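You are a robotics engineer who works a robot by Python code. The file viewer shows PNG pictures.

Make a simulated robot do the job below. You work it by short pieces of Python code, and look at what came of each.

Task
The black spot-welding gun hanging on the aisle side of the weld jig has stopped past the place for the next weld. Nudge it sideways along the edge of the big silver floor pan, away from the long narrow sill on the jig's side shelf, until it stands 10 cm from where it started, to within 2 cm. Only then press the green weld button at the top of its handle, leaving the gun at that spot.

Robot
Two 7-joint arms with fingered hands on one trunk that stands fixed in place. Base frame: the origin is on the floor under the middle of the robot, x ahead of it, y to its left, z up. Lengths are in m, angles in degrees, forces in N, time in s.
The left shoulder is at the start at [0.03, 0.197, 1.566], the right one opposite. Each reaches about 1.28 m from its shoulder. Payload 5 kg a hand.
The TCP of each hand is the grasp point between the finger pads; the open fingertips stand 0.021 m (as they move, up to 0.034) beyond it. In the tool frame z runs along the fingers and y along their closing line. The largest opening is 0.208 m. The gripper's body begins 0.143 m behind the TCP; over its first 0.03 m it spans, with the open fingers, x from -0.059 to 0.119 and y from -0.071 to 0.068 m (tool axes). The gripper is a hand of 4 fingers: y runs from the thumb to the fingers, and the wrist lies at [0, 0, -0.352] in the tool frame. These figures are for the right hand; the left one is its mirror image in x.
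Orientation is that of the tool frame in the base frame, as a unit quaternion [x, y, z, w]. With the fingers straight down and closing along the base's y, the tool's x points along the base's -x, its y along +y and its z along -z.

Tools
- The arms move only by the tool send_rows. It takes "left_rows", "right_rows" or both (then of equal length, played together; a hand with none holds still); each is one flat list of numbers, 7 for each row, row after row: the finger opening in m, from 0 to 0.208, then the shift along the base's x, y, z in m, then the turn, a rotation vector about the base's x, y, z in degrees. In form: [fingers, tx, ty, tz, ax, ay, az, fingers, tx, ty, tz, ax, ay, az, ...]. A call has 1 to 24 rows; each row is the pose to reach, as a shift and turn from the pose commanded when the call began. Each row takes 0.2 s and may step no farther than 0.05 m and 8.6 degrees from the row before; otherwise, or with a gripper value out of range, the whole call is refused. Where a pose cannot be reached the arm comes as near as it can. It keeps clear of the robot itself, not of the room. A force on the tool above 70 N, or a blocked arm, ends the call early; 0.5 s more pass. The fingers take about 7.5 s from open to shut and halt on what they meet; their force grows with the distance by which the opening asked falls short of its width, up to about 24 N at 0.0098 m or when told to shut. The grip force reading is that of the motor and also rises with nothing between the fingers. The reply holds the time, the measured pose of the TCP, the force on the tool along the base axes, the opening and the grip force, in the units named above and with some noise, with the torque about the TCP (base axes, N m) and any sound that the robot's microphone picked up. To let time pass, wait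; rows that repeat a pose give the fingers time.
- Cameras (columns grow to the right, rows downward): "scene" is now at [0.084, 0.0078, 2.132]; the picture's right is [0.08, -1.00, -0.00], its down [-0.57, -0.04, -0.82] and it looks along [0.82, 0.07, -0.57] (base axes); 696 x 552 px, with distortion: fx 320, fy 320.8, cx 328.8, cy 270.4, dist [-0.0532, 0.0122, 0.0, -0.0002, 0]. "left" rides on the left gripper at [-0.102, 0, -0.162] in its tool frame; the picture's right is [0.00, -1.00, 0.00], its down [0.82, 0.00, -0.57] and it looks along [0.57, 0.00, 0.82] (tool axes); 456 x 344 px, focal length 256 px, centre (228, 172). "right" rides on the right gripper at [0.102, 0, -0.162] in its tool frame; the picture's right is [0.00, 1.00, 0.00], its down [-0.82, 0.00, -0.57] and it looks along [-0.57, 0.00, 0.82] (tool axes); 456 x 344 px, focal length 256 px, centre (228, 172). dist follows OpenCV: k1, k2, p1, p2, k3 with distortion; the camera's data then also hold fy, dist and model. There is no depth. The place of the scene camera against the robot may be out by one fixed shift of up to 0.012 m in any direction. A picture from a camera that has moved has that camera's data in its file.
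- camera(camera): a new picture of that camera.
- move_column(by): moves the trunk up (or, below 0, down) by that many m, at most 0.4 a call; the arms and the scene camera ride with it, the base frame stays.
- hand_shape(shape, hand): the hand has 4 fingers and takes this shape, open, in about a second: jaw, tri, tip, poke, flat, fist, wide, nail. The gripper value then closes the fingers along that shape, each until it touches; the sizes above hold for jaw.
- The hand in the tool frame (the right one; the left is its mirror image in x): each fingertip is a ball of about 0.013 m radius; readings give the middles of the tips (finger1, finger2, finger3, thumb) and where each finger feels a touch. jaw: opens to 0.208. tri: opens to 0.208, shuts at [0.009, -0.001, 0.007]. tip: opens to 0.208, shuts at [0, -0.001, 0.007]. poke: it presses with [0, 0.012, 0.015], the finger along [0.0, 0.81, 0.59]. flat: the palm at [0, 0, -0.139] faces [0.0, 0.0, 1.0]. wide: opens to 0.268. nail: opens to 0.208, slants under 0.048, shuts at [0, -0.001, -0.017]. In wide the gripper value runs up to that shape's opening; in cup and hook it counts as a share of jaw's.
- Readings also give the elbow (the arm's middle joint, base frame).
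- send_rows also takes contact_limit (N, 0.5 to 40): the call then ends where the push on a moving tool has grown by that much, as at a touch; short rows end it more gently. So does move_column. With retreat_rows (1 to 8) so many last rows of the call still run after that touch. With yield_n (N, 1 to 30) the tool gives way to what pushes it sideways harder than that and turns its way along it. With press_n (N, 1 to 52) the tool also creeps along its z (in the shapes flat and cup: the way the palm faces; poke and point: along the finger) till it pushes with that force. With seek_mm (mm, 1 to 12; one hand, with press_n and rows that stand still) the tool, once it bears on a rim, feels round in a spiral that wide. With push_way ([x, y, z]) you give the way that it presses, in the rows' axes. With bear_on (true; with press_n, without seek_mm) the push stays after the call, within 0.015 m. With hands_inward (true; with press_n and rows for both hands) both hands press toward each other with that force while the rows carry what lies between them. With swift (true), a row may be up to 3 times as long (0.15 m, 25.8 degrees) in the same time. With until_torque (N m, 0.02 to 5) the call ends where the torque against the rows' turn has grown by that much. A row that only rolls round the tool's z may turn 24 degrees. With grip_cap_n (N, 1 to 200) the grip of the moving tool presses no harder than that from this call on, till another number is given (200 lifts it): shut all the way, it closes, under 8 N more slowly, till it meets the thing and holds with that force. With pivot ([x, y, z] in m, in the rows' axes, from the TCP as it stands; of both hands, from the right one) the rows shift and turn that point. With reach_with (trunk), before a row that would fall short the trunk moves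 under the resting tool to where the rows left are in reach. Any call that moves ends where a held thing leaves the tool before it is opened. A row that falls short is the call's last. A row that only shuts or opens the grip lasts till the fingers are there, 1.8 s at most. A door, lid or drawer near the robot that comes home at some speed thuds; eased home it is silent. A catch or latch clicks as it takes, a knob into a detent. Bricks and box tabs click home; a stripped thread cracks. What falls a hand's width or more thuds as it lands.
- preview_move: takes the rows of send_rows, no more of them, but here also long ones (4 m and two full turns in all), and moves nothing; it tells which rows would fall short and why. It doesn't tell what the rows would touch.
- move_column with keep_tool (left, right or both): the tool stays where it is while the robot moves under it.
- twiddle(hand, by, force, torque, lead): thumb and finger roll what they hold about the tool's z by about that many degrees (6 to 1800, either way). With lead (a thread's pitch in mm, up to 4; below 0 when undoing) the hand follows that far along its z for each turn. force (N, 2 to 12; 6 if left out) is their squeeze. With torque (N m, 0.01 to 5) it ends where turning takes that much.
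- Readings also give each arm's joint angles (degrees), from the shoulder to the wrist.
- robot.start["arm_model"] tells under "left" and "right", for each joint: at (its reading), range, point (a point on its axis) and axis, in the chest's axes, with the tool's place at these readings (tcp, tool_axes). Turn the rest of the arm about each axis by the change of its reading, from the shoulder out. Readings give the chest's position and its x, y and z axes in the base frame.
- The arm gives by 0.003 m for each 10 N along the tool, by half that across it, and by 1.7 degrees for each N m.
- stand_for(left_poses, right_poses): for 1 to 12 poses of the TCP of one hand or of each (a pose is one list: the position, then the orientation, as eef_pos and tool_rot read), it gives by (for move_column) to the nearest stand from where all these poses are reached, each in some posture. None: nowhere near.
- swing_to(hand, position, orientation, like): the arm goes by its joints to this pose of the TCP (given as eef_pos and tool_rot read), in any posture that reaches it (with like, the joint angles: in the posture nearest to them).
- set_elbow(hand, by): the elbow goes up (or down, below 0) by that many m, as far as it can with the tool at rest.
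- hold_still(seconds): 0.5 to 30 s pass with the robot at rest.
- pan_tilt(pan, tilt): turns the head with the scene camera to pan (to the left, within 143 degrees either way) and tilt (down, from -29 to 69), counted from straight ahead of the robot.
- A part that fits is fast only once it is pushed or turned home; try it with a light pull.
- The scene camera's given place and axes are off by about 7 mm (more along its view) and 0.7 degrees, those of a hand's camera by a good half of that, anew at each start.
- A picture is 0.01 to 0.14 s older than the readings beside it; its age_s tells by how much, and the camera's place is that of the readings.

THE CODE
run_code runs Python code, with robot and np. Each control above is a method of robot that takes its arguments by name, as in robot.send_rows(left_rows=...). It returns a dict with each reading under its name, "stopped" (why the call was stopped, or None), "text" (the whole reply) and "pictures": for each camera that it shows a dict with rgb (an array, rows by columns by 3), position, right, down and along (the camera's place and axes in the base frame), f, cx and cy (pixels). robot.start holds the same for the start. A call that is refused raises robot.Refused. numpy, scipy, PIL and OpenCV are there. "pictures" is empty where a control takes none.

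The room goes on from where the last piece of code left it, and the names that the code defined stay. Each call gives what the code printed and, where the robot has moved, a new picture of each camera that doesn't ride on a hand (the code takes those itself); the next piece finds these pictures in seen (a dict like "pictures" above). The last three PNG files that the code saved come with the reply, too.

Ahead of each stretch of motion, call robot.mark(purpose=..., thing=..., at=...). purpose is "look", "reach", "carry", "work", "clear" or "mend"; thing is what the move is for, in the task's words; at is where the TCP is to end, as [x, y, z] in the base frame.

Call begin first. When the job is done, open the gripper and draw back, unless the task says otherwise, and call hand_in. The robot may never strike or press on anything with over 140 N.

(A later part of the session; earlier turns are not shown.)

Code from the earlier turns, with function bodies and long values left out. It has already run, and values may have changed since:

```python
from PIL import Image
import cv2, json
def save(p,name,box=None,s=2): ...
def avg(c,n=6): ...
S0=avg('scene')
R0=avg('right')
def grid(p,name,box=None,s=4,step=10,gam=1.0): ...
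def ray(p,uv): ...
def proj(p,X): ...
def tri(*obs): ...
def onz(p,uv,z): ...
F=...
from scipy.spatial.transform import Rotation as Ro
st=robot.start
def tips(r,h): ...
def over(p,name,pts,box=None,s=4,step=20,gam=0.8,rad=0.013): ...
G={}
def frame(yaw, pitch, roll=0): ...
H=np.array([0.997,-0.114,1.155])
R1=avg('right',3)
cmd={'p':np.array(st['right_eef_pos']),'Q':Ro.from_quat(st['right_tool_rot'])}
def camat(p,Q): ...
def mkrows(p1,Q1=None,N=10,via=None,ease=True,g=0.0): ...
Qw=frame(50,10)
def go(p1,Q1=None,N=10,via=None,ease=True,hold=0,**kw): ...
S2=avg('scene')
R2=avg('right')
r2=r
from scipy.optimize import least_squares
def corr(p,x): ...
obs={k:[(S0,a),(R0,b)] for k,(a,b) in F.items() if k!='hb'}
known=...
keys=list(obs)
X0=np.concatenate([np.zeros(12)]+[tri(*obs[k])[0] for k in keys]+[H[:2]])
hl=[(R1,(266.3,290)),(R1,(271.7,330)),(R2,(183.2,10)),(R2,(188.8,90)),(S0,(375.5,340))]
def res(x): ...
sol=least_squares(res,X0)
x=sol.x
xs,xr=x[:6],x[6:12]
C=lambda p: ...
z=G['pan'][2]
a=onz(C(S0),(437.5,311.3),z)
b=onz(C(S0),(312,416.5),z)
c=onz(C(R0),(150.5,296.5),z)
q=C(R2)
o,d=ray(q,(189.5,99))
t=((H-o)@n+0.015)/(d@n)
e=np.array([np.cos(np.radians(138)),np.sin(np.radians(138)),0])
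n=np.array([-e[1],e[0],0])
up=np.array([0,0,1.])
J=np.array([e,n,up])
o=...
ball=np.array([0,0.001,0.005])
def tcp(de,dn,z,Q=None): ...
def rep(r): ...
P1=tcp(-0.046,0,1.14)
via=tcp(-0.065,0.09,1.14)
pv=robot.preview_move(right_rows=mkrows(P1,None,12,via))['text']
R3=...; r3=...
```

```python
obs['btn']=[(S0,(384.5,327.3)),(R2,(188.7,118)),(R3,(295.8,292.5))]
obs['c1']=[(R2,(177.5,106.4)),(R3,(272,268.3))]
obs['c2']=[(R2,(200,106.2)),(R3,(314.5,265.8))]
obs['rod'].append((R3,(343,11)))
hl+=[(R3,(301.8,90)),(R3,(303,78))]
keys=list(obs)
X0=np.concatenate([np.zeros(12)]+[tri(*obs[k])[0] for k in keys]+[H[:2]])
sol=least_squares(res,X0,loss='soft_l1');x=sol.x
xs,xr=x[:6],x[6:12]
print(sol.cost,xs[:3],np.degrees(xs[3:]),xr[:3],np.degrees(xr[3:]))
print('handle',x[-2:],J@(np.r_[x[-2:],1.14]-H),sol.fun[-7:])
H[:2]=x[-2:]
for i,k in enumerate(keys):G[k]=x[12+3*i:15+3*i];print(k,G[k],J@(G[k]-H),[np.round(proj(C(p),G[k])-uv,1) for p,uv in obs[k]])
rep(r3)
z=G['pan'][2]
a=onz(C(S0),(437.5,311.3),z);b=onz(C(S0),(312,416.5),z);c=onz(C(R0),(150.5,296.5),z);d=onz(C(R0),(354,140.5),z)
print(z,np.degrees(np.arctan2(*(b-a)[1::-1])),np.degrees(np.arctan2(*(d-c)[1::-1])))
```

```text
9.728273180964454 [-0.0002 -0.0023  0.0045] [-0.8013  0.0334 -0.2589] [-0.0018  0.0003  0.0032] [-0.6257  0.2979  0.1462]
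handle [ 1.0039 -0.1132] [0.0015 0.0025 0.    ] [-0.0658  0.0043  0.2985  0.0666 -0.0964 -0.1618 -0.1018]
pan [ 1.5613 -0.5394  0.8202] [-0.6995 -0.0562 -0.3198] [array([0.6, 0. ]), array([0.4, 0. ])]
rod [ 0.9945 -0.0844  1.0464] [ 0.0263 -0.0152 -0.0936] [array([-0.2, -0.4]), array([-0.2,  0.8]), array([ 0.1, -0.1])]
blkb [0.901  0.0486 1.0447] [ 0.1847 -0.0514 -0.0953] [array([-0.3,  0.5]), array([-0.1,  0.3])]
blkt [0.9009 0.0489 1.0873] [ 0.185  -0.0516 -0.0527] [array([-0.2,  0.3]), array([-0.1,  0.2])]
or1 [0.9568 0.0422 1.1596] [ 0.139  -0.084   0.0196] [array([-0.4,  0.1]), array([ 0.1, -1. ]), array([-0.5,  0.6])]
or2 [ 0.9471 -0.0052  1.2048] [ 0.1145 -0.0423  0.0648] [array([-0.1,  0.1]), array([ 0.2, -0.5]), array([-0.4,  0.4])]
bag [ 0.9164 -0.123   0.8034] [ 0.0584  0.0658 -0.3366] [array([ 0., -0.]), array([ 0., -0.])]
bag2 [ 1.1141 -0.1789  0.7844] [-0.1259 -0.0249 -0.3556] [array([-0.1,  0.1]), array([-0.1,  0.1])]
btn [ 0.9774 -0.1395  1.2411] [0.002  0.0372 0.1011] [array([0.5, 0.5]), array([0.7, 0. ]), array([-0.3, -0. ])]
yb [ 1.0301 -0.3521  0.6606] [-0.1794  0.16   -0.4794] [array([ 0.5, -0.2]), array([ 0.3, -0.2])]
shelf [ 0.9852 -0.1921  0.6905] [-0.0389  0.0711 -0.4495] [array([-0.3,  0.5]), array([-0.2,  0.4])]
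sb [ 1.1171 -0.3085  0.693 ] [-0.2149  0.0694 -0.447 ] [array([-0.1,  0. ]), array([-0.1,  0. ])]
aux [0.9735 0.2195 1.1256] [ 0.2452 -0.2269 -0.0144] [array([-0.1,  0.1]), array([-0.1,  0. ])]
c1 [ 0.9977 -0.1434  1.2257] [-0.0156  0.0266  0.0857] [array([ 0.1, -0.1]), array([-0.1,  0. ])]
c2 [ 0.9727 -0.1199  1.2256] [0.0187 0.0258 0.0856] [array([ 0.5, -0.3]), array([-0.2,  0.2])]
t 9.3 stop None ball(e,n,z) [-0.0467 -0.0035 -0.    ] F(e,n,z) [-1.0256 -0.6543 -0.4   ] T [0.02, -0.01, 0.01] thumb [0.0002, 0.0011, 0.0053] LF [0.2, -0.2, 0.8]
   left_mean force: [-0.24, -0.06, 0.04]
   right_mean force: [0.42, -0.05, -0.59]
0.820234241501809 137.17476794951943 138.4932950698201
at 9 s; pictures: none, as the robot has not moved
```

```python
robot.mark(purpose='work',thing='black spot-welding gun',at=list(map(float,tcp(0.07,0,1.14))))
r=go(tcp(0.010,0.001,1.14),None,14,via=tcp(-0.030,0.002,1.14),ease=False,contact_limit=35);rep(r);print(r['text'])
S4=avg('scene');R4=avg('right');r4=r
over(C(S4),'s.png',list(tips(r,'right'))+[G[k] for k in['btn','blkt','or1','or2','rod']],(270,280,430,420),7,10,rad=0.005)
Image.fromarray(R4['rgb'][::-1,::-1]).resize((1140,860),Image.BICUBIC).save('rr.png')
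```

```text
t 12.7 stop None ball(e,n,z) [0.0134 0.0025 0.0025] F(e,n,z) [-4.9202 -2.008  -0.9   ] T [-0.02, 0.03, -0.07] thumb [-0.0007, 0.0049, 0.0031] LF [-0.2, 0.0, 0.3]
   right_touch: [-, -, -, [-0.0014, 0.0183, 0.0058]]
t: 12.7
left_eef_pos: [0.7198, 0.1956, 0.8273]
left_tool_rot: [0.0, 1.0, 0.001, 0.0]
left_wrist_force: [-0.2, 0.0, 0.3]
left_ft_torque: [-0.03, -0.02, -0.02]
left_finger_gap: 0.208
left_finger_force: 0.1
left_shape: jaw
left_fingertips: [[-0.0376, 0.1173, 0.0077], [0.0004, 0.1169, 0.0078], [0.0365, 0.1169, 0.0076], [0.0001, -0.1197, 0.0066]]
left_joint angles: [-4.6, 84.5, -23.7, 75.0, 9.5, 21.8, 83.2]
left_elbow: [0.5099, 0.179, 1.5788]
right_eef_pos: [0.9939, -0.1117, 1.1424]
right_tool_rot: [-0.322, 0.695, 0.269, 0.584]
right_wrist_force: [5.0, -1.8, -0.9]
right_ft_torque: [-0.02, 0.03, -0.07]
right_finger_gap: 0.0002
right_finger_force: 0.1
right_shape: poke
right_fingertips: [[0.037, 0.0175, -0.0528], [0.0005, 0.0172, -0.0534], [-0.037, 0.0174, -0.0526], [-0.0007, 0.0049, 0.0031]]
right_touch: [-, -, -, [-0.0014, 0.0183, 0.0058]]
right_joint angles: [34.1, 82.2, 24.5, 61.8, -112.9, -43.4, -57.8]
right_elbow: [0.4349, -0.4444, 1.5044]
right joints allow a turn about the tool's z of: [230.0, -140.0]
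trunk travel left (down, up): [-0.418, 0.072]
chest position: [0.0096, -0.0004, 1.5623]
chest axes: [[1.0, 0.0004, -0.0058], [-0.0004, 1.0, 0.0009], [0.0058, -0.0009, 1.0]]
head pan, tilt: [4.5, 34.3]
at 13 s; pictures: scene, s.png, rr.png
```

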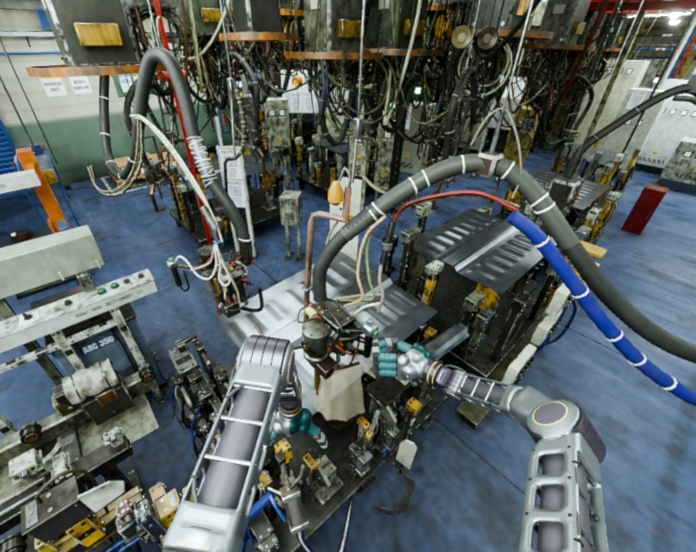

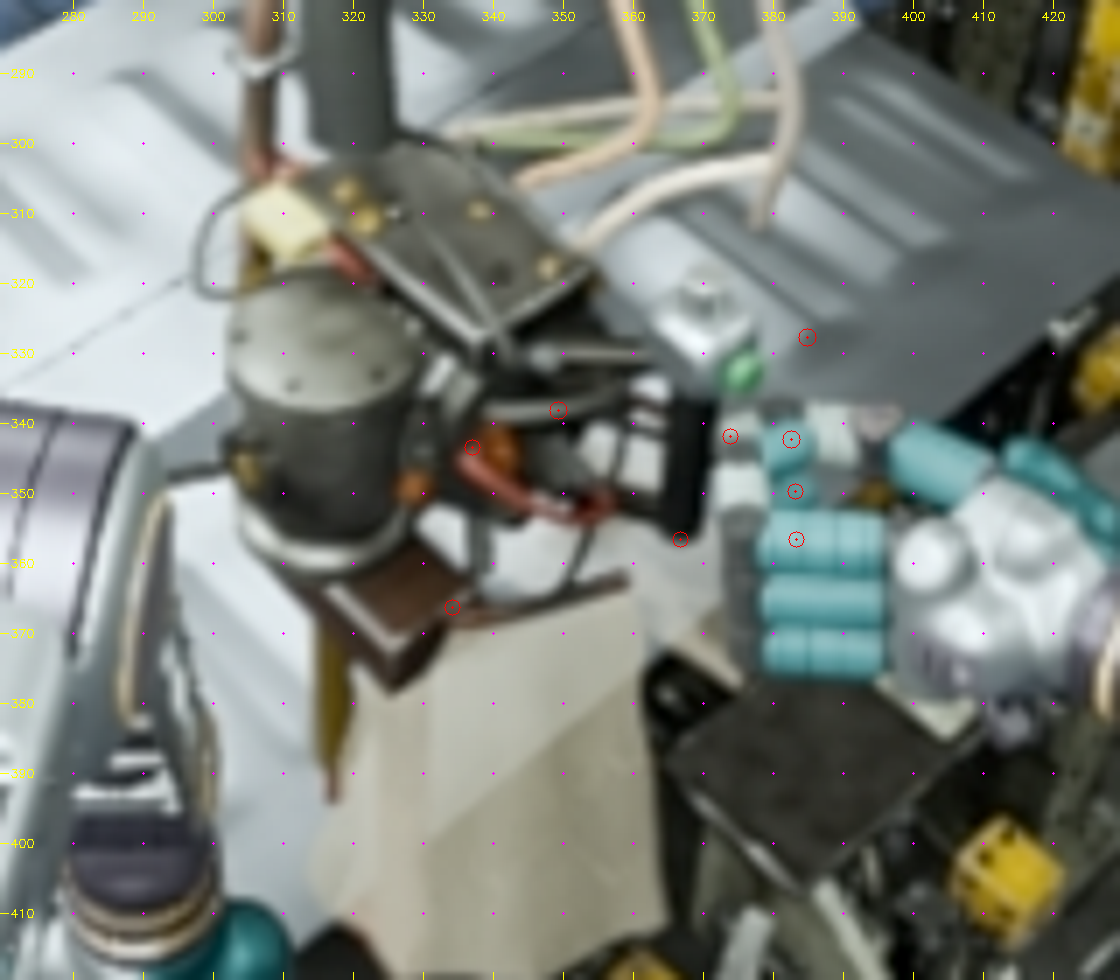

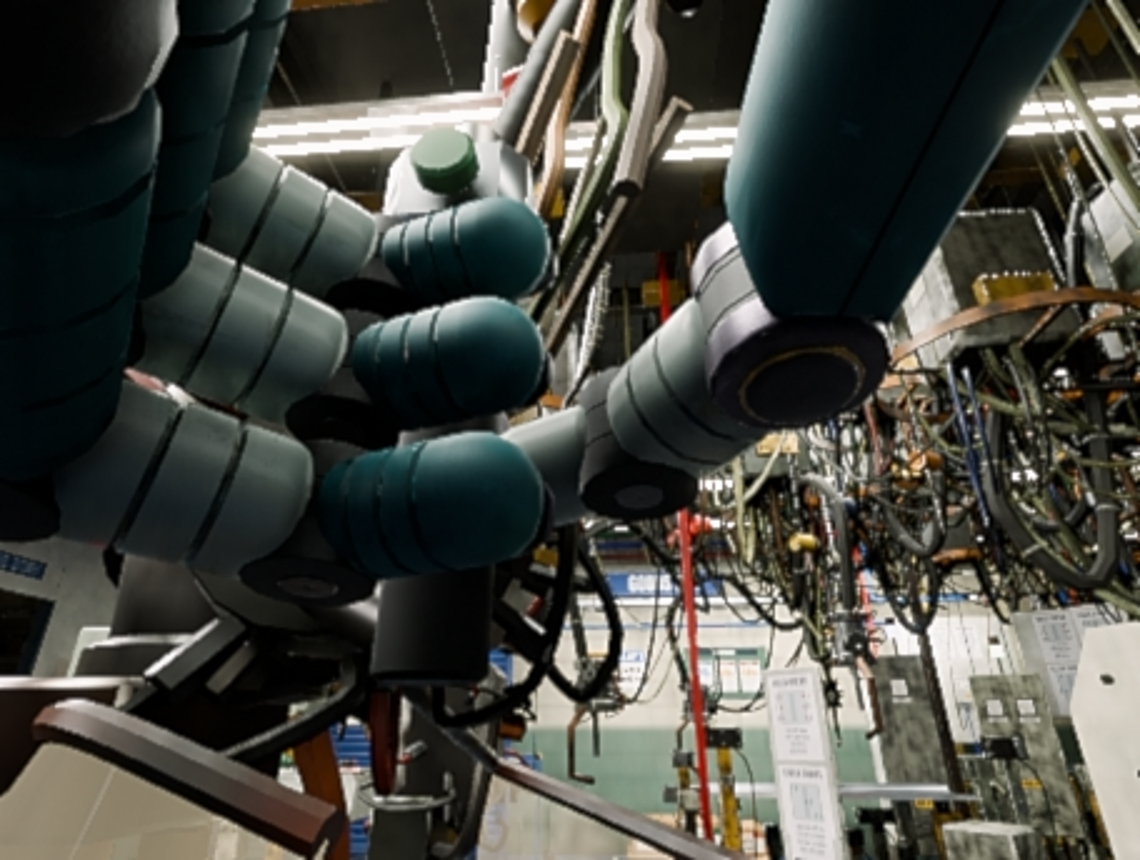

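```python
def gray(p): return cv2.cvtColor(p['rgb'],cv2.COLOR_RGB2GRAY).astype(np.float32)
def match(pa,uva,pb,uvb,w=6,sr=6,u=4,col=False):
    A=pa['rgb'].astype(np.float32) if col else gray(pa);Bb=pb['rgb'].astype(np.float32) if col else gray(pb)
    def patch(I,uv,h):
        g=np.arange(-h*u,h*u+1)/u;mx,my=np.meshgrid(uv[0]+g,uv[1]+g);return cv2.remap(I,mx.astype(np.float32),my.astype(np.float32),cv2.INTER_CUBIC)
    m=cv2.matchTemplate(patch(Bb,uvb,w+sr),patch(A,uva,w),cv2.TM_CCOEFF_NORMED)
    _,mv,_,l=cv2.minMaxLoc(m);return np.array(uvb)+np.array(l)/u-sr,mv
G['cyl']=onz(C(S2),(325,326),1.26);G['plate']=onz(C(S2),(342,310),1.27);G['hang']=onz(C(S2),(323,212),1.62)
def shift(S,guess):
    bg=[]
    for uv,z in [((437,311),.82),((245,400),1.5),((325,478),.4),((428,287),.7),((232,308),1.1),((188,358),.8),((290,205),.7),((380,437),.5)]:
        X=onz(C(S2),uv,z);pr=proj(C(S),X);m,s=match(S2,uv,S,pr,7,3,8)
        if s>.9:bg.append(m-pr)
    bg=np.median(bg,0);print('bg',bg);out=[]
    for k in['btn','blkt','or1','or2','cyl','plate']:
        X=G[k];m,s=match(S2,proj(C(S2),X),S,proj(C(S),X+guess),6,7,8,True)
        D=J@(onz(C(S),m-bg,X[2])-X);print(k,D[:2],round(s,2));out.append(D)
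    return np.median(out,0)
print(shift(S4,0.043*e))
over(C(R4),'a.png',[G['btn']+0.043*e],(240,245,320,315),12,10,rad=0.011)
m,s=match(R3,(293.5,287),R4,(278,279),14,8,4,True);print(m,s)
print(J@(onz(C(R4),m+[2,5.2],G['btn'][2])-G['btn']))
```

```text
bg [0. 0.]
btn [ 0.0451 -0.0037] 0.78
blkt [ 0.0436 -0.0014] 0.97
or1 [ 0.0439 -0.0026] 0.99
or2 [ 0.0465 -0.0025] 0.93
cyl [ 0.045  -0.0019] 0.98
plate [ 0.0457 -0.0035] 0.93
[ 0.0451 -0.0025  0.    ]
[277.5 279. ] 0.971095860004425
[ 0.047  -0.0026  0.    ]
at 13 s; pictures: a.png
```

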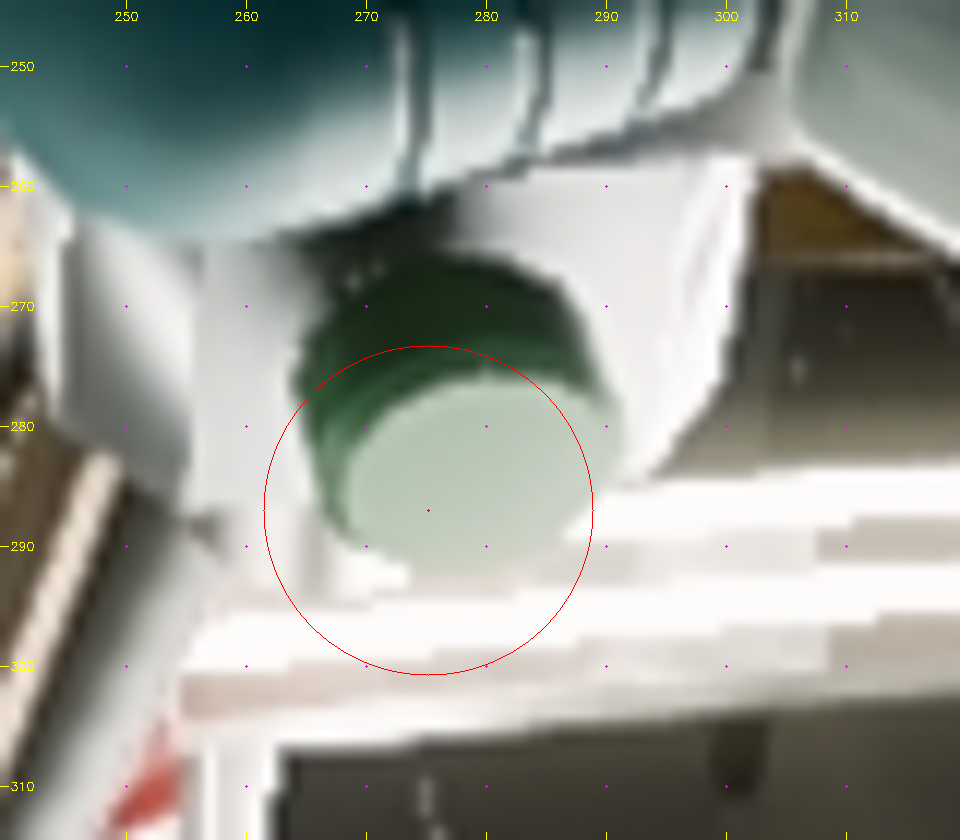

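```python
P2=tcp(0.0635,-0.0015,1.14)
robot.mark(purpose='work',thing='black spot-welding gun',at=list(map(float,P2)))
r=go(P2,None,14,ease=False,hold=2,contact_limit=25);rep(r)
S5=avg('scene');R5=avg('right');r5=r
D=shift(S5,0.1*e-0.005*n);print(D)
m,s=match(R3,(293.5,287),R5,(278,279),14,10,4,True);print(m,s)
print(J@(onz(C(R5),m+[2,5.2],G['btn'][2])-G['btn']))
over(C(S5),'s.png',list(tips(r,'right'))+[G[k] for k in['btn','blkt','or1','or2','rod']],(260,280,420,440),7,10,rad=0.005)
Image.fromarray(R5['rgb'][::-1,::-1]).resize((1140,860),Image.BICUBIC).save('rr.png')
```

```text
t 16.8 stop None ball(e,n,z) [0.0642 0.0009 0.0006] F(e,n,z) [-4.1104 -0.0678  0.5   ] T [0.05, 0.05, 0.01] thumb [0.0003, 0.0028, 0.0036] LF [-0.7, 0.1, 0.5]
   left_mean force: [0.3, -0.29, 0.02]
   right_mean force: [4.53, -2.73, 0.02]
   right_touch: [-, -, -, [-0.0009, 0.017, 0.0071]]
bg [0.     0.0625]
btn [ 0.0892 -0.007 ] 0.89
blkt [ 0.0909 -0.003 ] 0.92
or1 [ 0.0913 -0.0047] 0.96
or2 [ 0.0953 -0.0059] 0.87
cyl [ 0.0924 -0.0049] 0.93
plate [ 0.0953 -0.0066] 0.88
[ 0.0918 -0.0054  0.    ]
[270.5 280.5] 0.9692173600196838
[ 0.0943 -0.0051  0.    ]
at 17 s; pictures: scene, s.png, rr.png
```

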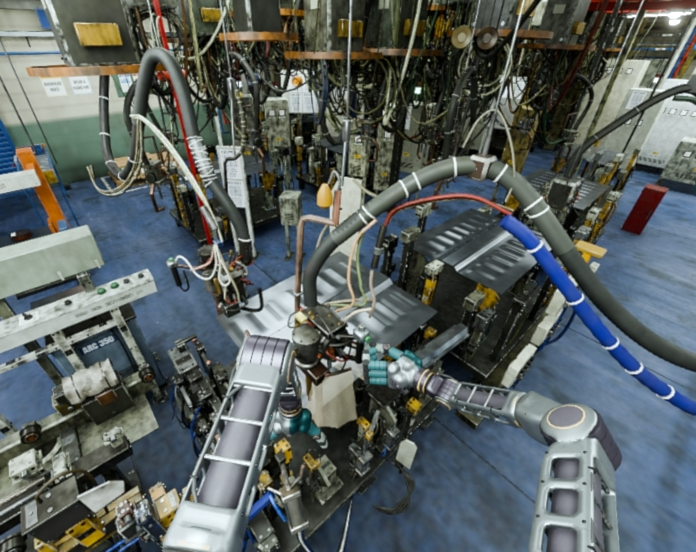

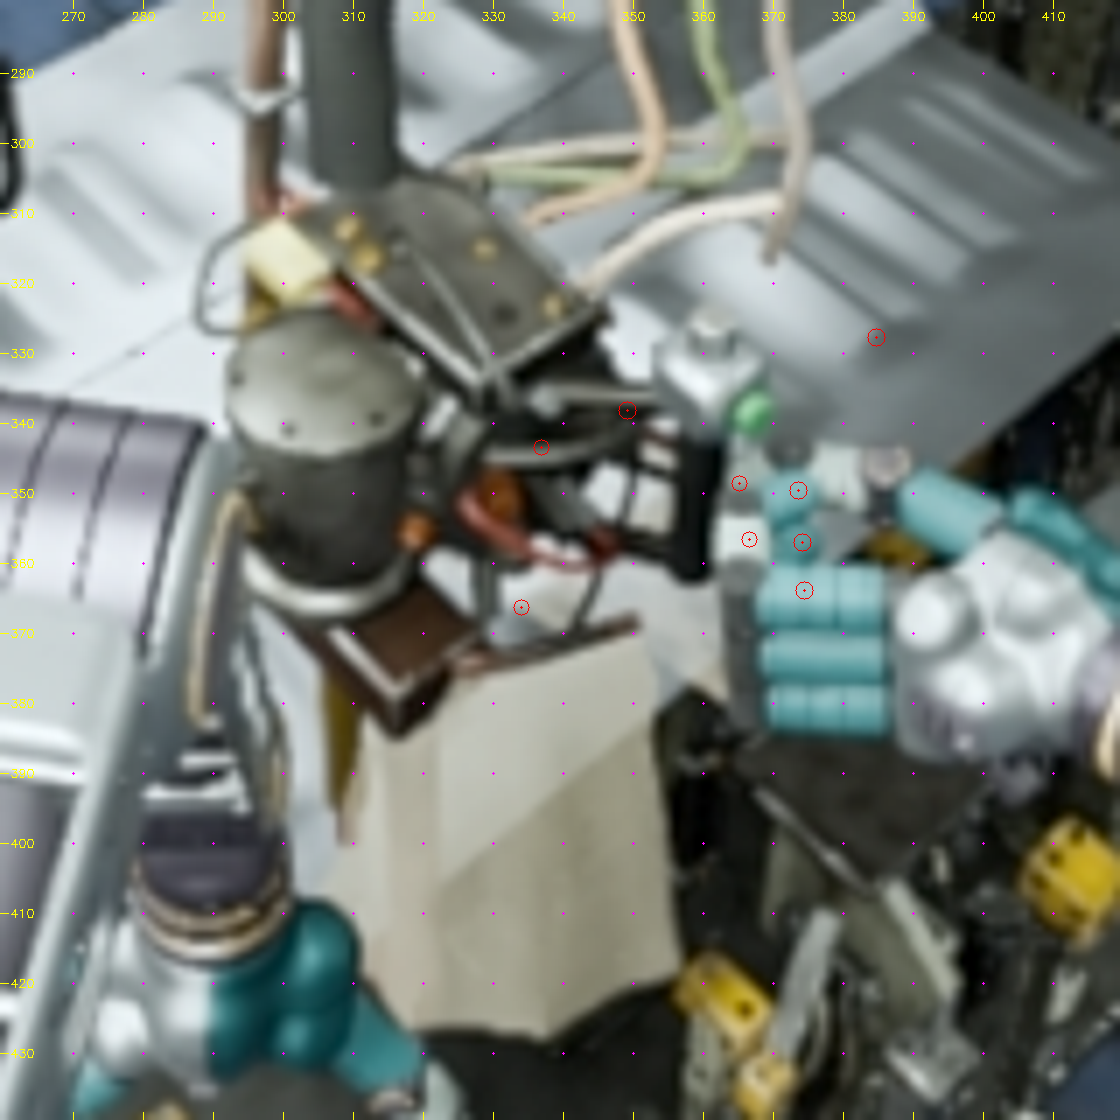

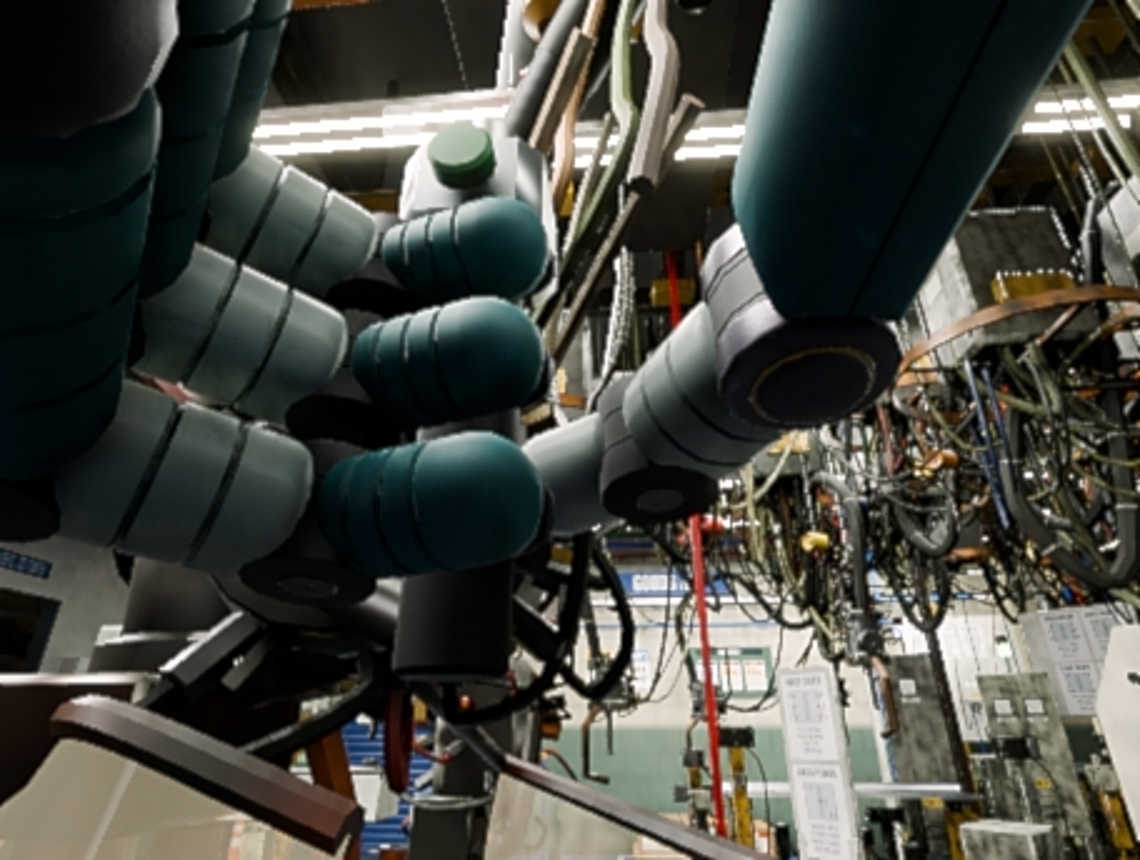

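```python
def path(pts,**kw):
    rows=[]
    for p in pts: rows+=[0.0,*map(float,np.array(p)-cmd['p']),0.0,0.0,0.0]
    r=robot.send_rows(right_rows=rows,**kw)
    cmd['p']=np.array(pts[-1]) if r['stopped'] is None else np.array(r['right_eef_pos'])
    return r
robot.mark(purpose='work',thing='black spot-welding gun',at=list(map(float,tcp(0.069,-0.002,1.14))))
r=path([tcp(a,-0.002,1.14) for a in(0.0655,0.0675,0.069)],contact_limit=25);rep(r)
W=[(0.064,0.001,1.14),(0.060,0.012,1.14),(0.059,0.032,1.144),(0.064,0.055,1.16),(0.075,0.071,1.187),(0.087,0.077,1.213),(0.096,0.076,1.232),(0.100,0.072,1.240),(0.100,0.070,1.241)]
robot.mark(purpose='reach',thing='green weld button',at=list(map(float,tcp(*W[-1]))))
r=path([tcp(*w) for w in W]);rep(r)
S6=avg('scene');R6=avg('right');r6=r
D=shift(S6,0.1*e-0.005*n);print(D)
Dw=0.1*e-0.0055*n
over(C(S6),'s.png',list(tips(r,'right'))+[G['btn']+Dw],(300,290,430,410),8,10,rad=0.011)
over(C(R6),'a.png',[G['btn']+Dw,G['c1']+Dw,G['c2']+Dw,H+Dw+[0,0,.04]],(160,0,320,180),6,10,gam=.65,rad=0.011)
```

```text
t 18.0 stop None ball(e,n,z) [ 0.066  -0.0004 -0.0001] F(e,n,z) [-4.4012  3.8418  1.    ] T [-0.01, -0.01, -0.03] thumb [-0.0004, -0.0008, 0.0062] LF [0.1, 0.7, 0.4]
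   right_touch: [-, -, -, [0.0, 0.0113, 0.0086]]
t 20.9 stop None ball(e,n,z) [0.1012 0.0689 0.1038] F(e,n,z) [-0.5797 -0.2528 -0.2   ] T [0.01, -0.02, 0.0] thumb [-0.0012, 0.001, 0.0065] LF [-0.3, 0.2, 0.8]
bg [0. 0.]
btn [ 0.0899 -0.0089] 0.77
blkt [ 0.0914 -0.0031] 0.91
or1 [ 0.0914 -0.0044] 0.97
or2 [ 0.0959 -0.0052] 0.88
cyl [ 0.0929 -0.0042] 0.93
plate [ 0.0962 -0.0042] 0.88
[ 0.0922 -0.0043  0.    ]
at 21 s; pictures: scene, s.png, a.png
```

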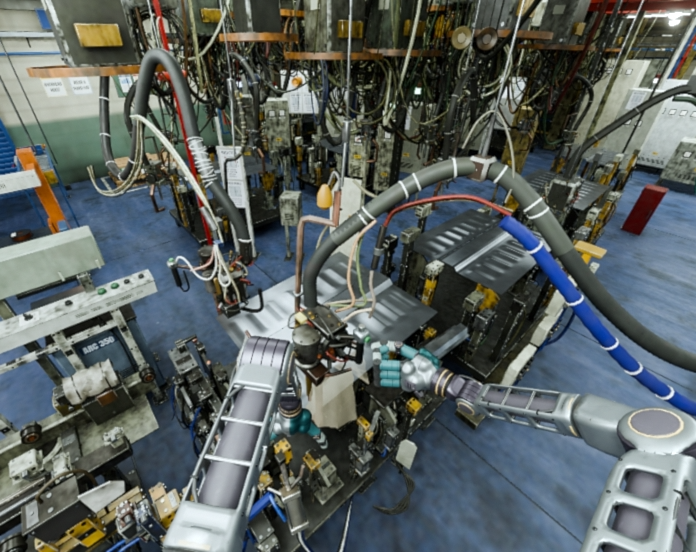

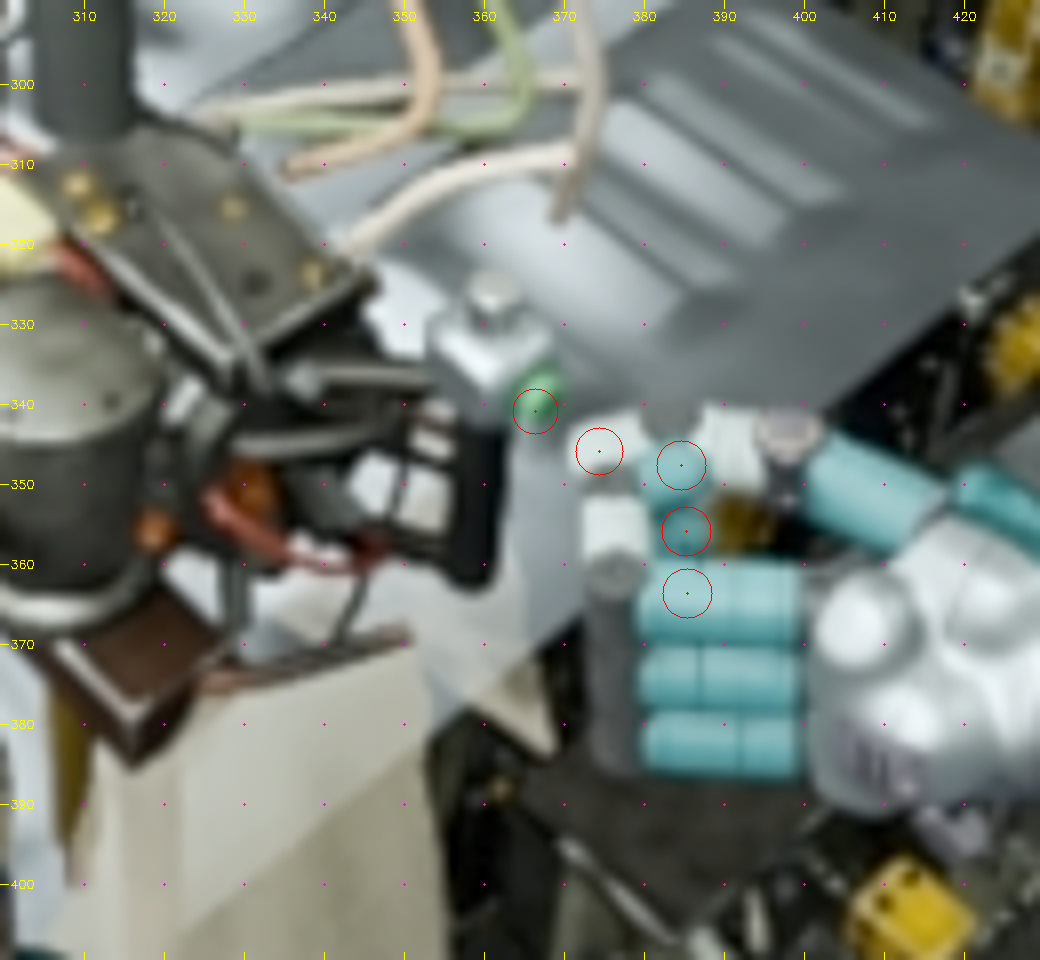

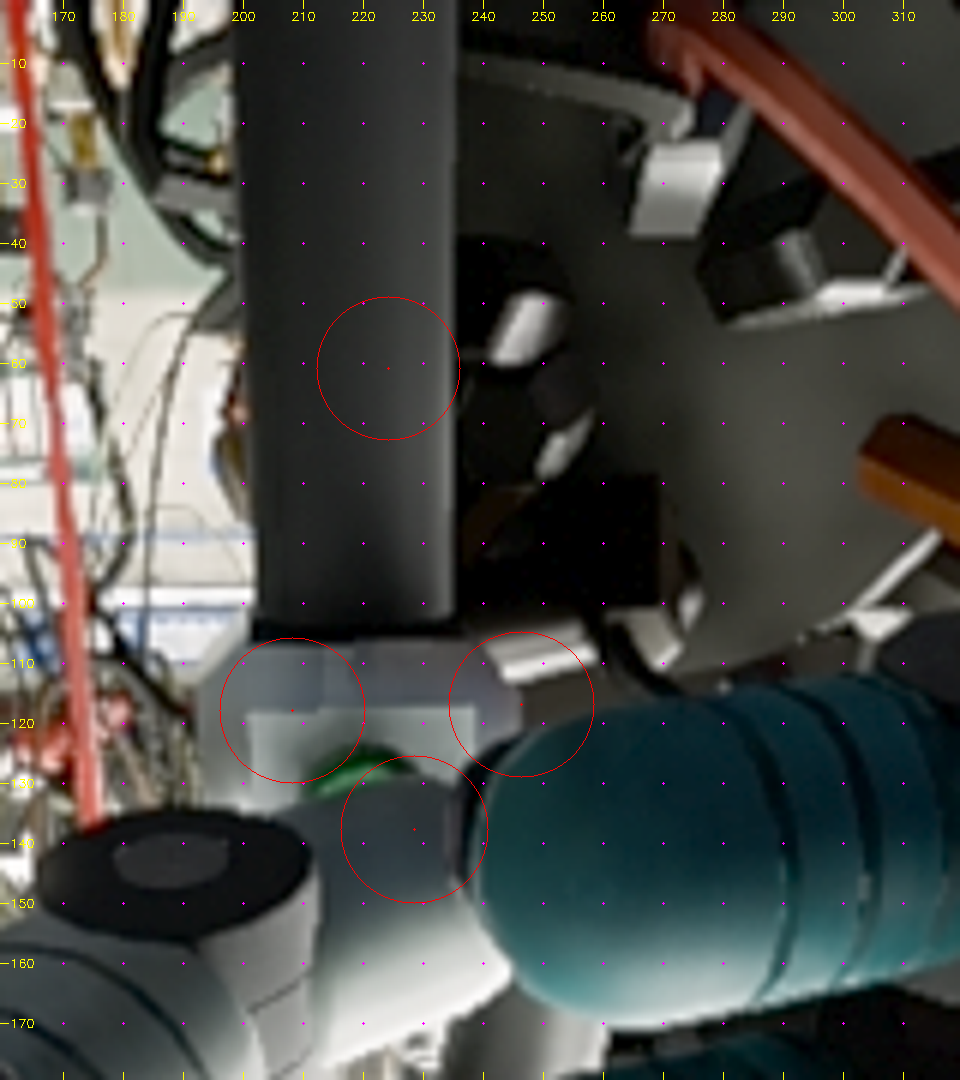

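```python
W=[(0.097,0.066,1.2405),(0.095,0.062,1.240),(0.094,0.057,1.240),(0.0935,0.052,1.240)]+[(0.0935-0.05*(0.052-a),a,1.240) for a in np.arange(0.049,0.0305,-0.002)]
robot.mark(purpose='work',thing='green weld button',at=list(map(float,tcp(0.093,0.038,1.24))))
r=path([tcp(*w) for w in W],contact_limit=12);rep(r);print(r['text'])
S7=avg('scene',2);R7=avg('right',2);r7=r
Dw=0.0935*e-0.005*n
over(C(S7),'s.png',list(tips(r,'right'))[3:],(300,290,430,410),8,10,rad=0.011)
over(C(R7),'a.png',[G['btn']+Dw,G['c1']+Dw,G['c2']+Dw],(170,80,300,190),8,10,gam=.65,rad=0.011)
```

```text
t 23.8 stop stopped in row 12 (right hand): the force on the tool changed by as much as was asked; the commanded pose now lies on the row's line, as far along as the tool got ball(e,n,z) [0.0957 0.045  0.1022] F(e,n,z) [1.3809 7.4332 0.1   ] T [0.04, -0.04, 0.08] thumb [-0.0012, 0.001, 0.0065] LF [0.2, 1.0, 0.1]
   right_touch: [-, -, -, [-0.0091, 0.0066, 0.0223]]
   heard: click
t: 23.8
left_eef_pos: [0.7203, 0.1964, 0.8265]
left_tool_rot: [0.0, 1.0, 0.001, 0.0]
left_wrist_force: [0.2, 1.0, 0.1]
left_ft_torque: [0.0, -0.04, 0.0]
left_finger_gap: 0.208
left_finger_force: 0.1
left_shape: jaw
left_fingertips: [[-0.0376, 0.1173, 0.0077], [0.0004, 0.1169, 0.0078], [0.0365, 0.1169, 0.0076], [0.0001, -0.1197, 0.0066]]
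left_joint angles: [-4.3, 84.9, -23.7, 74.4, 9.5, 22.1, 83.1]
left_elbow: [0.5088, 0.1803, 1.5783]
right_eef_pos: [0.8991, -0.0883, 1.2421]
right_tool_rot: [-0.324, 0.693, 0.272, 0.584]
right_wrist_force: [-6.0, -4.6, 0.1]
right_ft_torque: [0.04, -0.04, 0.08]
right_finger_gap: 0.0002
right_finger_force: 0.1
right_shape: poke
right_fingertips: [[0.037, 0.0175, -0.0528], [0.0005, 0.0172, -0.0534], [-0.037, 0.0174, -0.0526], [-0.0012, 0.001, 0.0065]]
right_touch: [-, -, -, [-0.0091, 0.0066, 0.0223]]
right_joint angles: [43.0, 68.8, 33.0, 90.3, -103.5, -34.1, -73.4]
right_elbow: [0.382, -0.5208, 1.596]
right joints allow a turn about the tool's z of: [240.0, -140.0]
trunk travel left (down, up): [-0.42, 0.07]
chest position: [0.0066, -0.0016, 1.5662]
chest axes: [[1.0, 0.0002, -0.0042], [-0.0002, 1.0, 0.0014], [0.0042, -0.0014, 1.0]]
head pan, tilt: [4.5, 34.3]
heard: click
stopped in row 12 (right hand): the force on the tool changed by as much as was asked; the commanded pose now lies on the row's line, as far along as the tool got
at 24 s; pictures: scene, s.png, a.png
```

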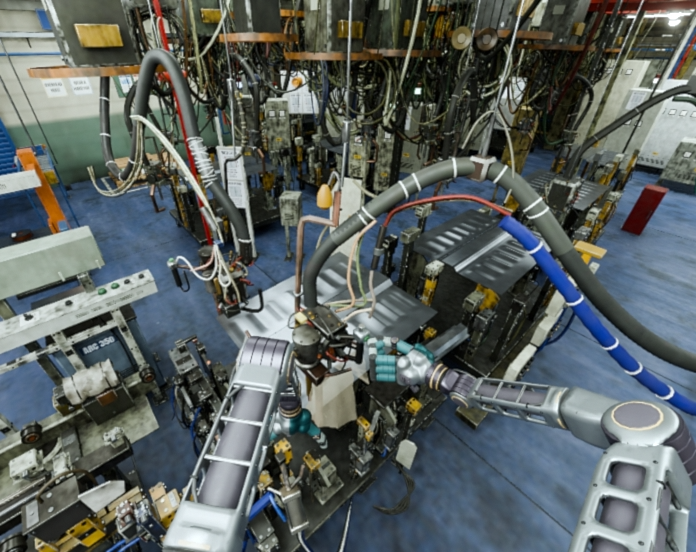

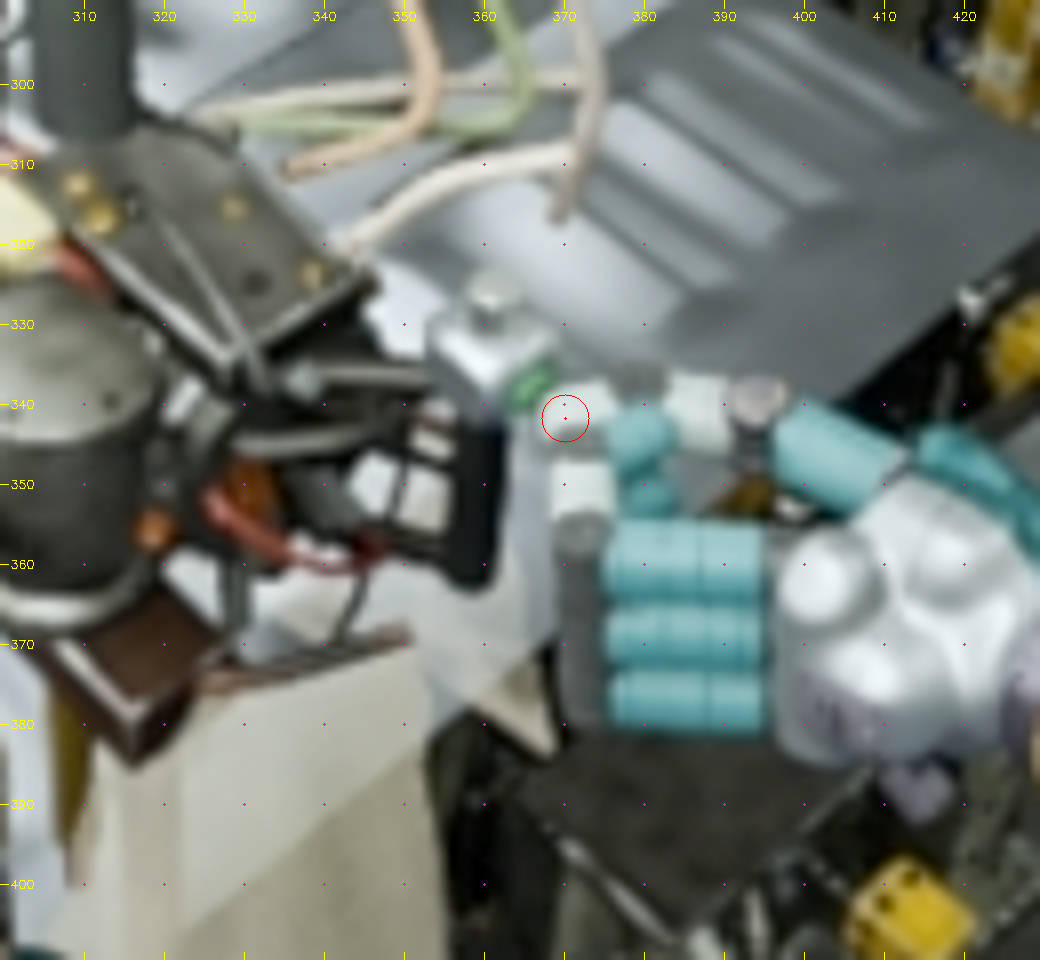

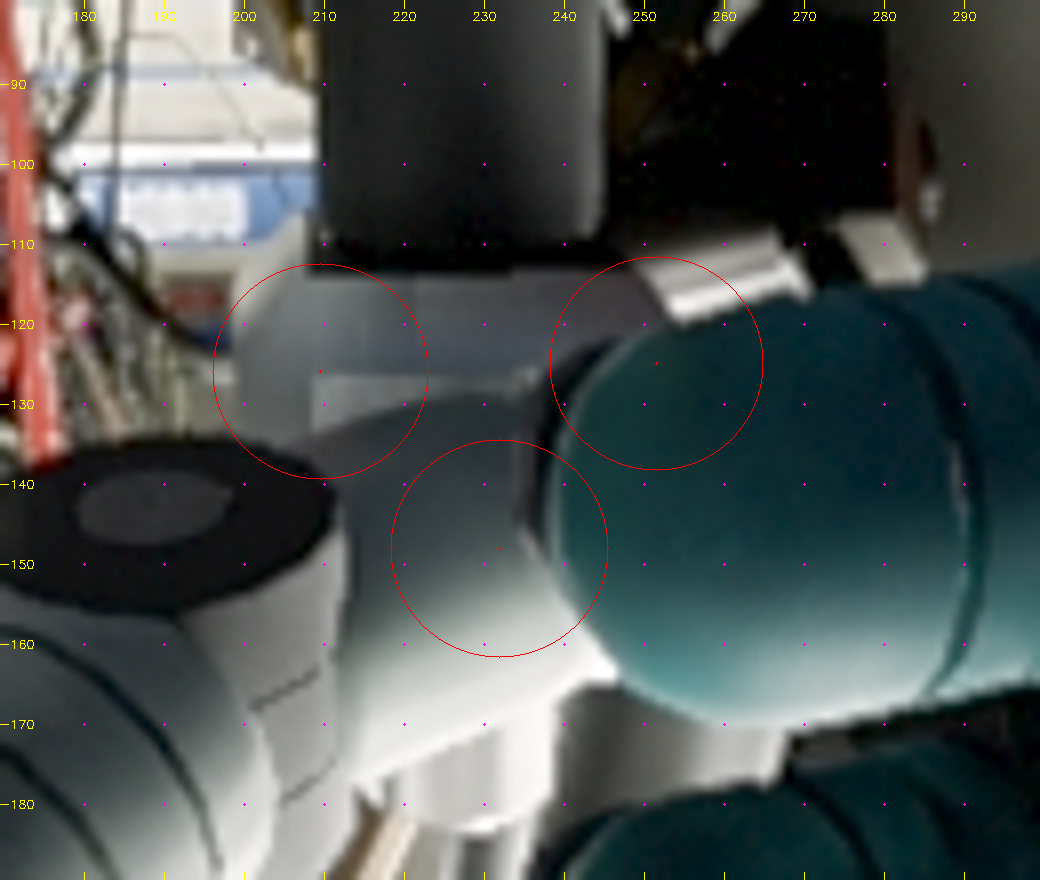

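```python
nb=np.array([-.7071,-.7071,0]);Pe=cmd['p']+0.17*nb
robot.mark(purpose='clear',thing='green weld button',at=list(map(float,Pe)))
rows=[]
for d in [0.006,0.02,0.045,0.075,0.105,0.135,0.158,0.17]: rows+=[0.208 if d>0.05 else 0.0,*map(float,d*nb),0,0,0]
r=robot.send_rows(right_rows=rows);cmd['p']=Pe;rep(r);print(r['right_finger_gap'],r['right_shape'],r['right_fingertips'])
S8=avg('scene');R8=avg('right')
print(shift(S8,Dw))
over(C(R8),'a.png',[G['btn']+Dw,G['btn']],(120,20,340,170),5,10,gam=.75,rad=0.011)
```

```text
t 26.0 stop None ball(e,n,z) [0.1044 0.2122 0.1001] F(e,n,z) [-0.5723 -0.1116 -0.6   ] T [0.01, 0.0, -0.01] thumb [-0.0002, 0.0007, 0.0062] LF [-0.2, 0.6, 0.3]
0.0002 poke [[0.037, 0.0175, -0.0528], [0.0005, 0.0172, -0.0534], [-0.037, 0.0174, -0.0526], [-0.0002, 0.0007, 0.0062]]
bg [0.    0.125]
btn [ 0.0903 -0.0072] 0.95
blkt [ 0.0907 -0.0032] 0.91
or1 [ 0.0913 -0.0047] 0.96
or2 [ 0.096  -0.0058] 0.9
cyl [ 0.0928 -0.0045] 0.92
plate [ 0.0954 -0.0051] 0.88
[ 0.092  -0.0049  0.    ]
at 26 s; pictures: scene, a.png
```

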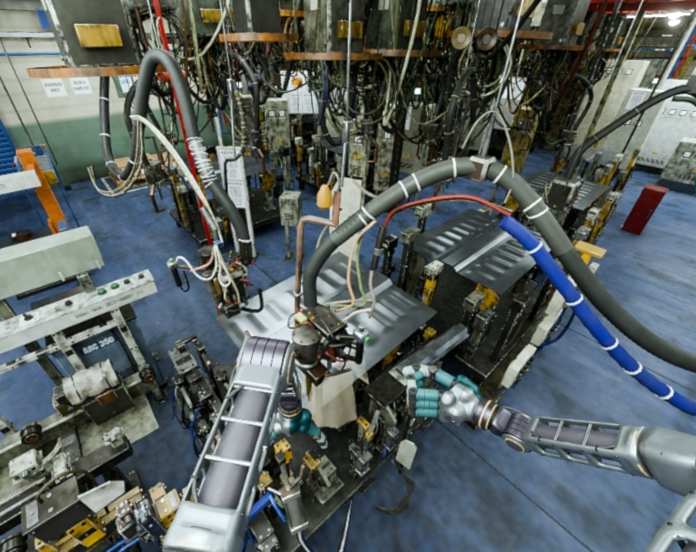

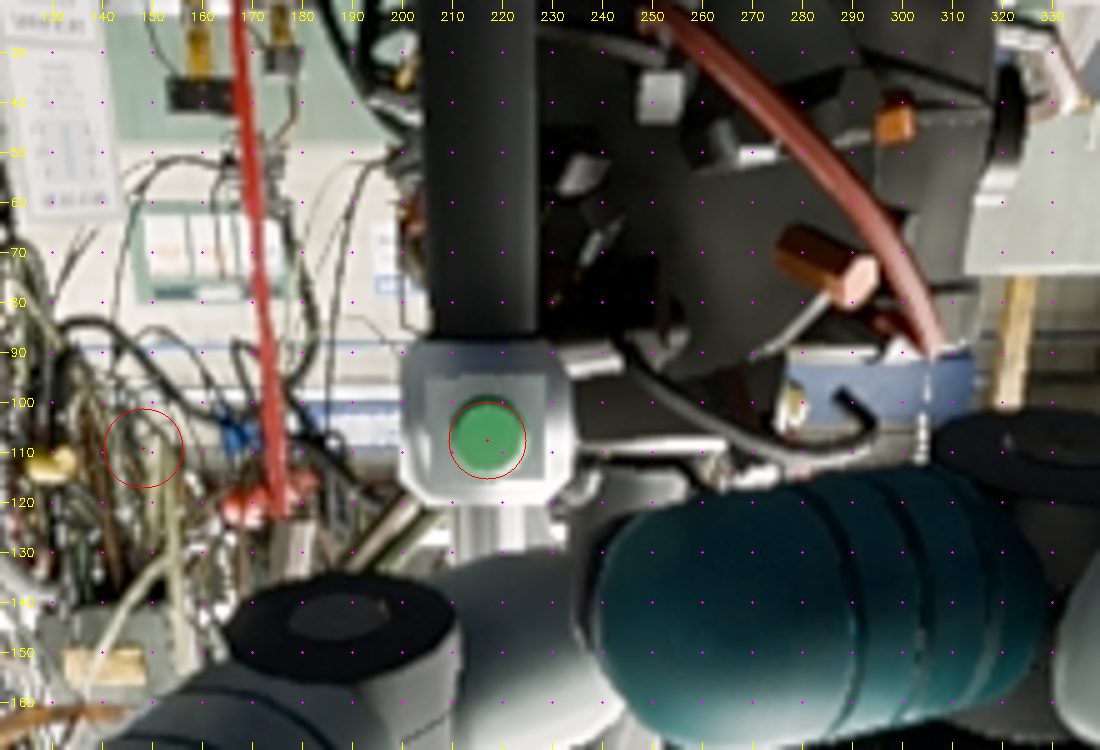

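```python
r=robot.hand_shape(shape='jaw',hand='right');print(r['text'])
S9=avg('scene');R9=avg('right');L9=avg('left',2)
print(shift(S9,Dw))
for nm,a,b in [('bag side',(322,399),(339,186)),('bag near',(333,413.5),(284,162)),('arm foot',(329,408),(299,160))]:
    X,er=tri((C(S0),a),(C(R0),b));X=X+Dw
    print(nm,X,er,'to left tips',np.linalg.norm(tips(r,'left')-X,axis=1).min(),'to left cam',np.linalg.norm(L9['position']-X))
print('block',G['blkb']+Dw,J@(G['blkb']+Dw-H),'cam',J@(L9['position']-H))
Image.fromarray(R9['rgb'][::-1,::-1]).resize((1140,860),Image.BICUBIC).save('rr.png')
grid(S9,'s.png',(240,280,480,470),5,20,0.85)
```

```text
t: 26.9
left_eef_pos: [0.7197, 0.1951, 0.8274]
left_tool_rot: [0.0, 1.0, 0.001, 0.0]
left_wrist_force: [-0.4, 0.1, 0.9]
left_ft_torque: [0.0, -0.01, -0.01]
left_finger_gap: 0.208
left_finger_force: 0.2
left_shape: jaw
left_fingertips: [[-0.0376, 0.1173, 0.0077], [0.0004, 0.1169, 0.0078], [0.0365, 0.1169, 0.0076], [0.0001, -0.1197, 0.0066]]
left_joint angles: [-4.4, 85.0, -23.7, 74.3, 9.5, 22.1, 83.2]
left_elbow: [0.5088, 0.1803, 1.5783]
right_eef_pos: [0.7808, -0.2062, 1.2412]
right_tool_rot: [-0.324, 0.694, 0.271, 0.582]
right_wrist_force: [-0.3, 0.0, -0.4]
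right_ft_torque: [0.01, -0.05, 0.01]
right_finger_gap: 0.2063
right_finger_force: 0.0
right_shape: jaw
right_fingertips: [[0.0369, 0.1143, 0.0088], [-0.0006, 0.1139, 0.0089], [-0.0366, 0.1139, 0.0085], [0.0004, -0.1144, 0.0087]]
right_joint angles: [55.7, 59.9, 29.1, 102.3, -108.4, -42.8, -75.0]
right_elbow: [0.2916, -0.5941, 1.6458]
trunk travel left (down, up): [-0.42, 0.07]
chest position: [0.0069, -0.0016, 1.5665]
chest axes: [[1.0, 0.0, -0.0044], [0.0, 1.0, 0.0014], [0.0044, -0.0014, 1.0]]
head pan, tilt: [4.5, 34.3]
bg [0.125 0.   ]
btn [ 0.0912 -0.0071] 0.94
blkt [ 0.0914 -0.0031] 0.91
or1 [ 0.0921 -0.0045] 0.97
or2 [ 0.0964 -0.0054] 0.89
cyl [ 0.0932 -0.0048] 0.93
plate [ 0.0964 -0.0041] 0.87
[ 0.0926 -0.0046  0.    ]
bag side [0.8099 0.1623 0.8999] [array([ 0.3, -0.8]), array([ 0.4, -1.3])] to left tips 0.14832322222935318 to left cam 0.0959558697073157
bag near [1.0024 0.1217 0.4779] [array([ 0.6, -2. ]), array([ 0.7, -2.4])] to left tips 0.44674917110525736 to left cam 0.5465625853906094
arm foot [0.9363 0.1444 0.6011] [array([-0.4,  1.9]), array([-0.3,  2.4])] to left tips 0.31606739298493003 to left cam 0.40723455539689696
block [0.8349 0.1149 1.0447] [ 0.2782 -0.0564 -0.0953] cam [ 0.3402 -0.1084 -0.1509]
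at 27 s; pictures: scene, rr.png, s.png
```

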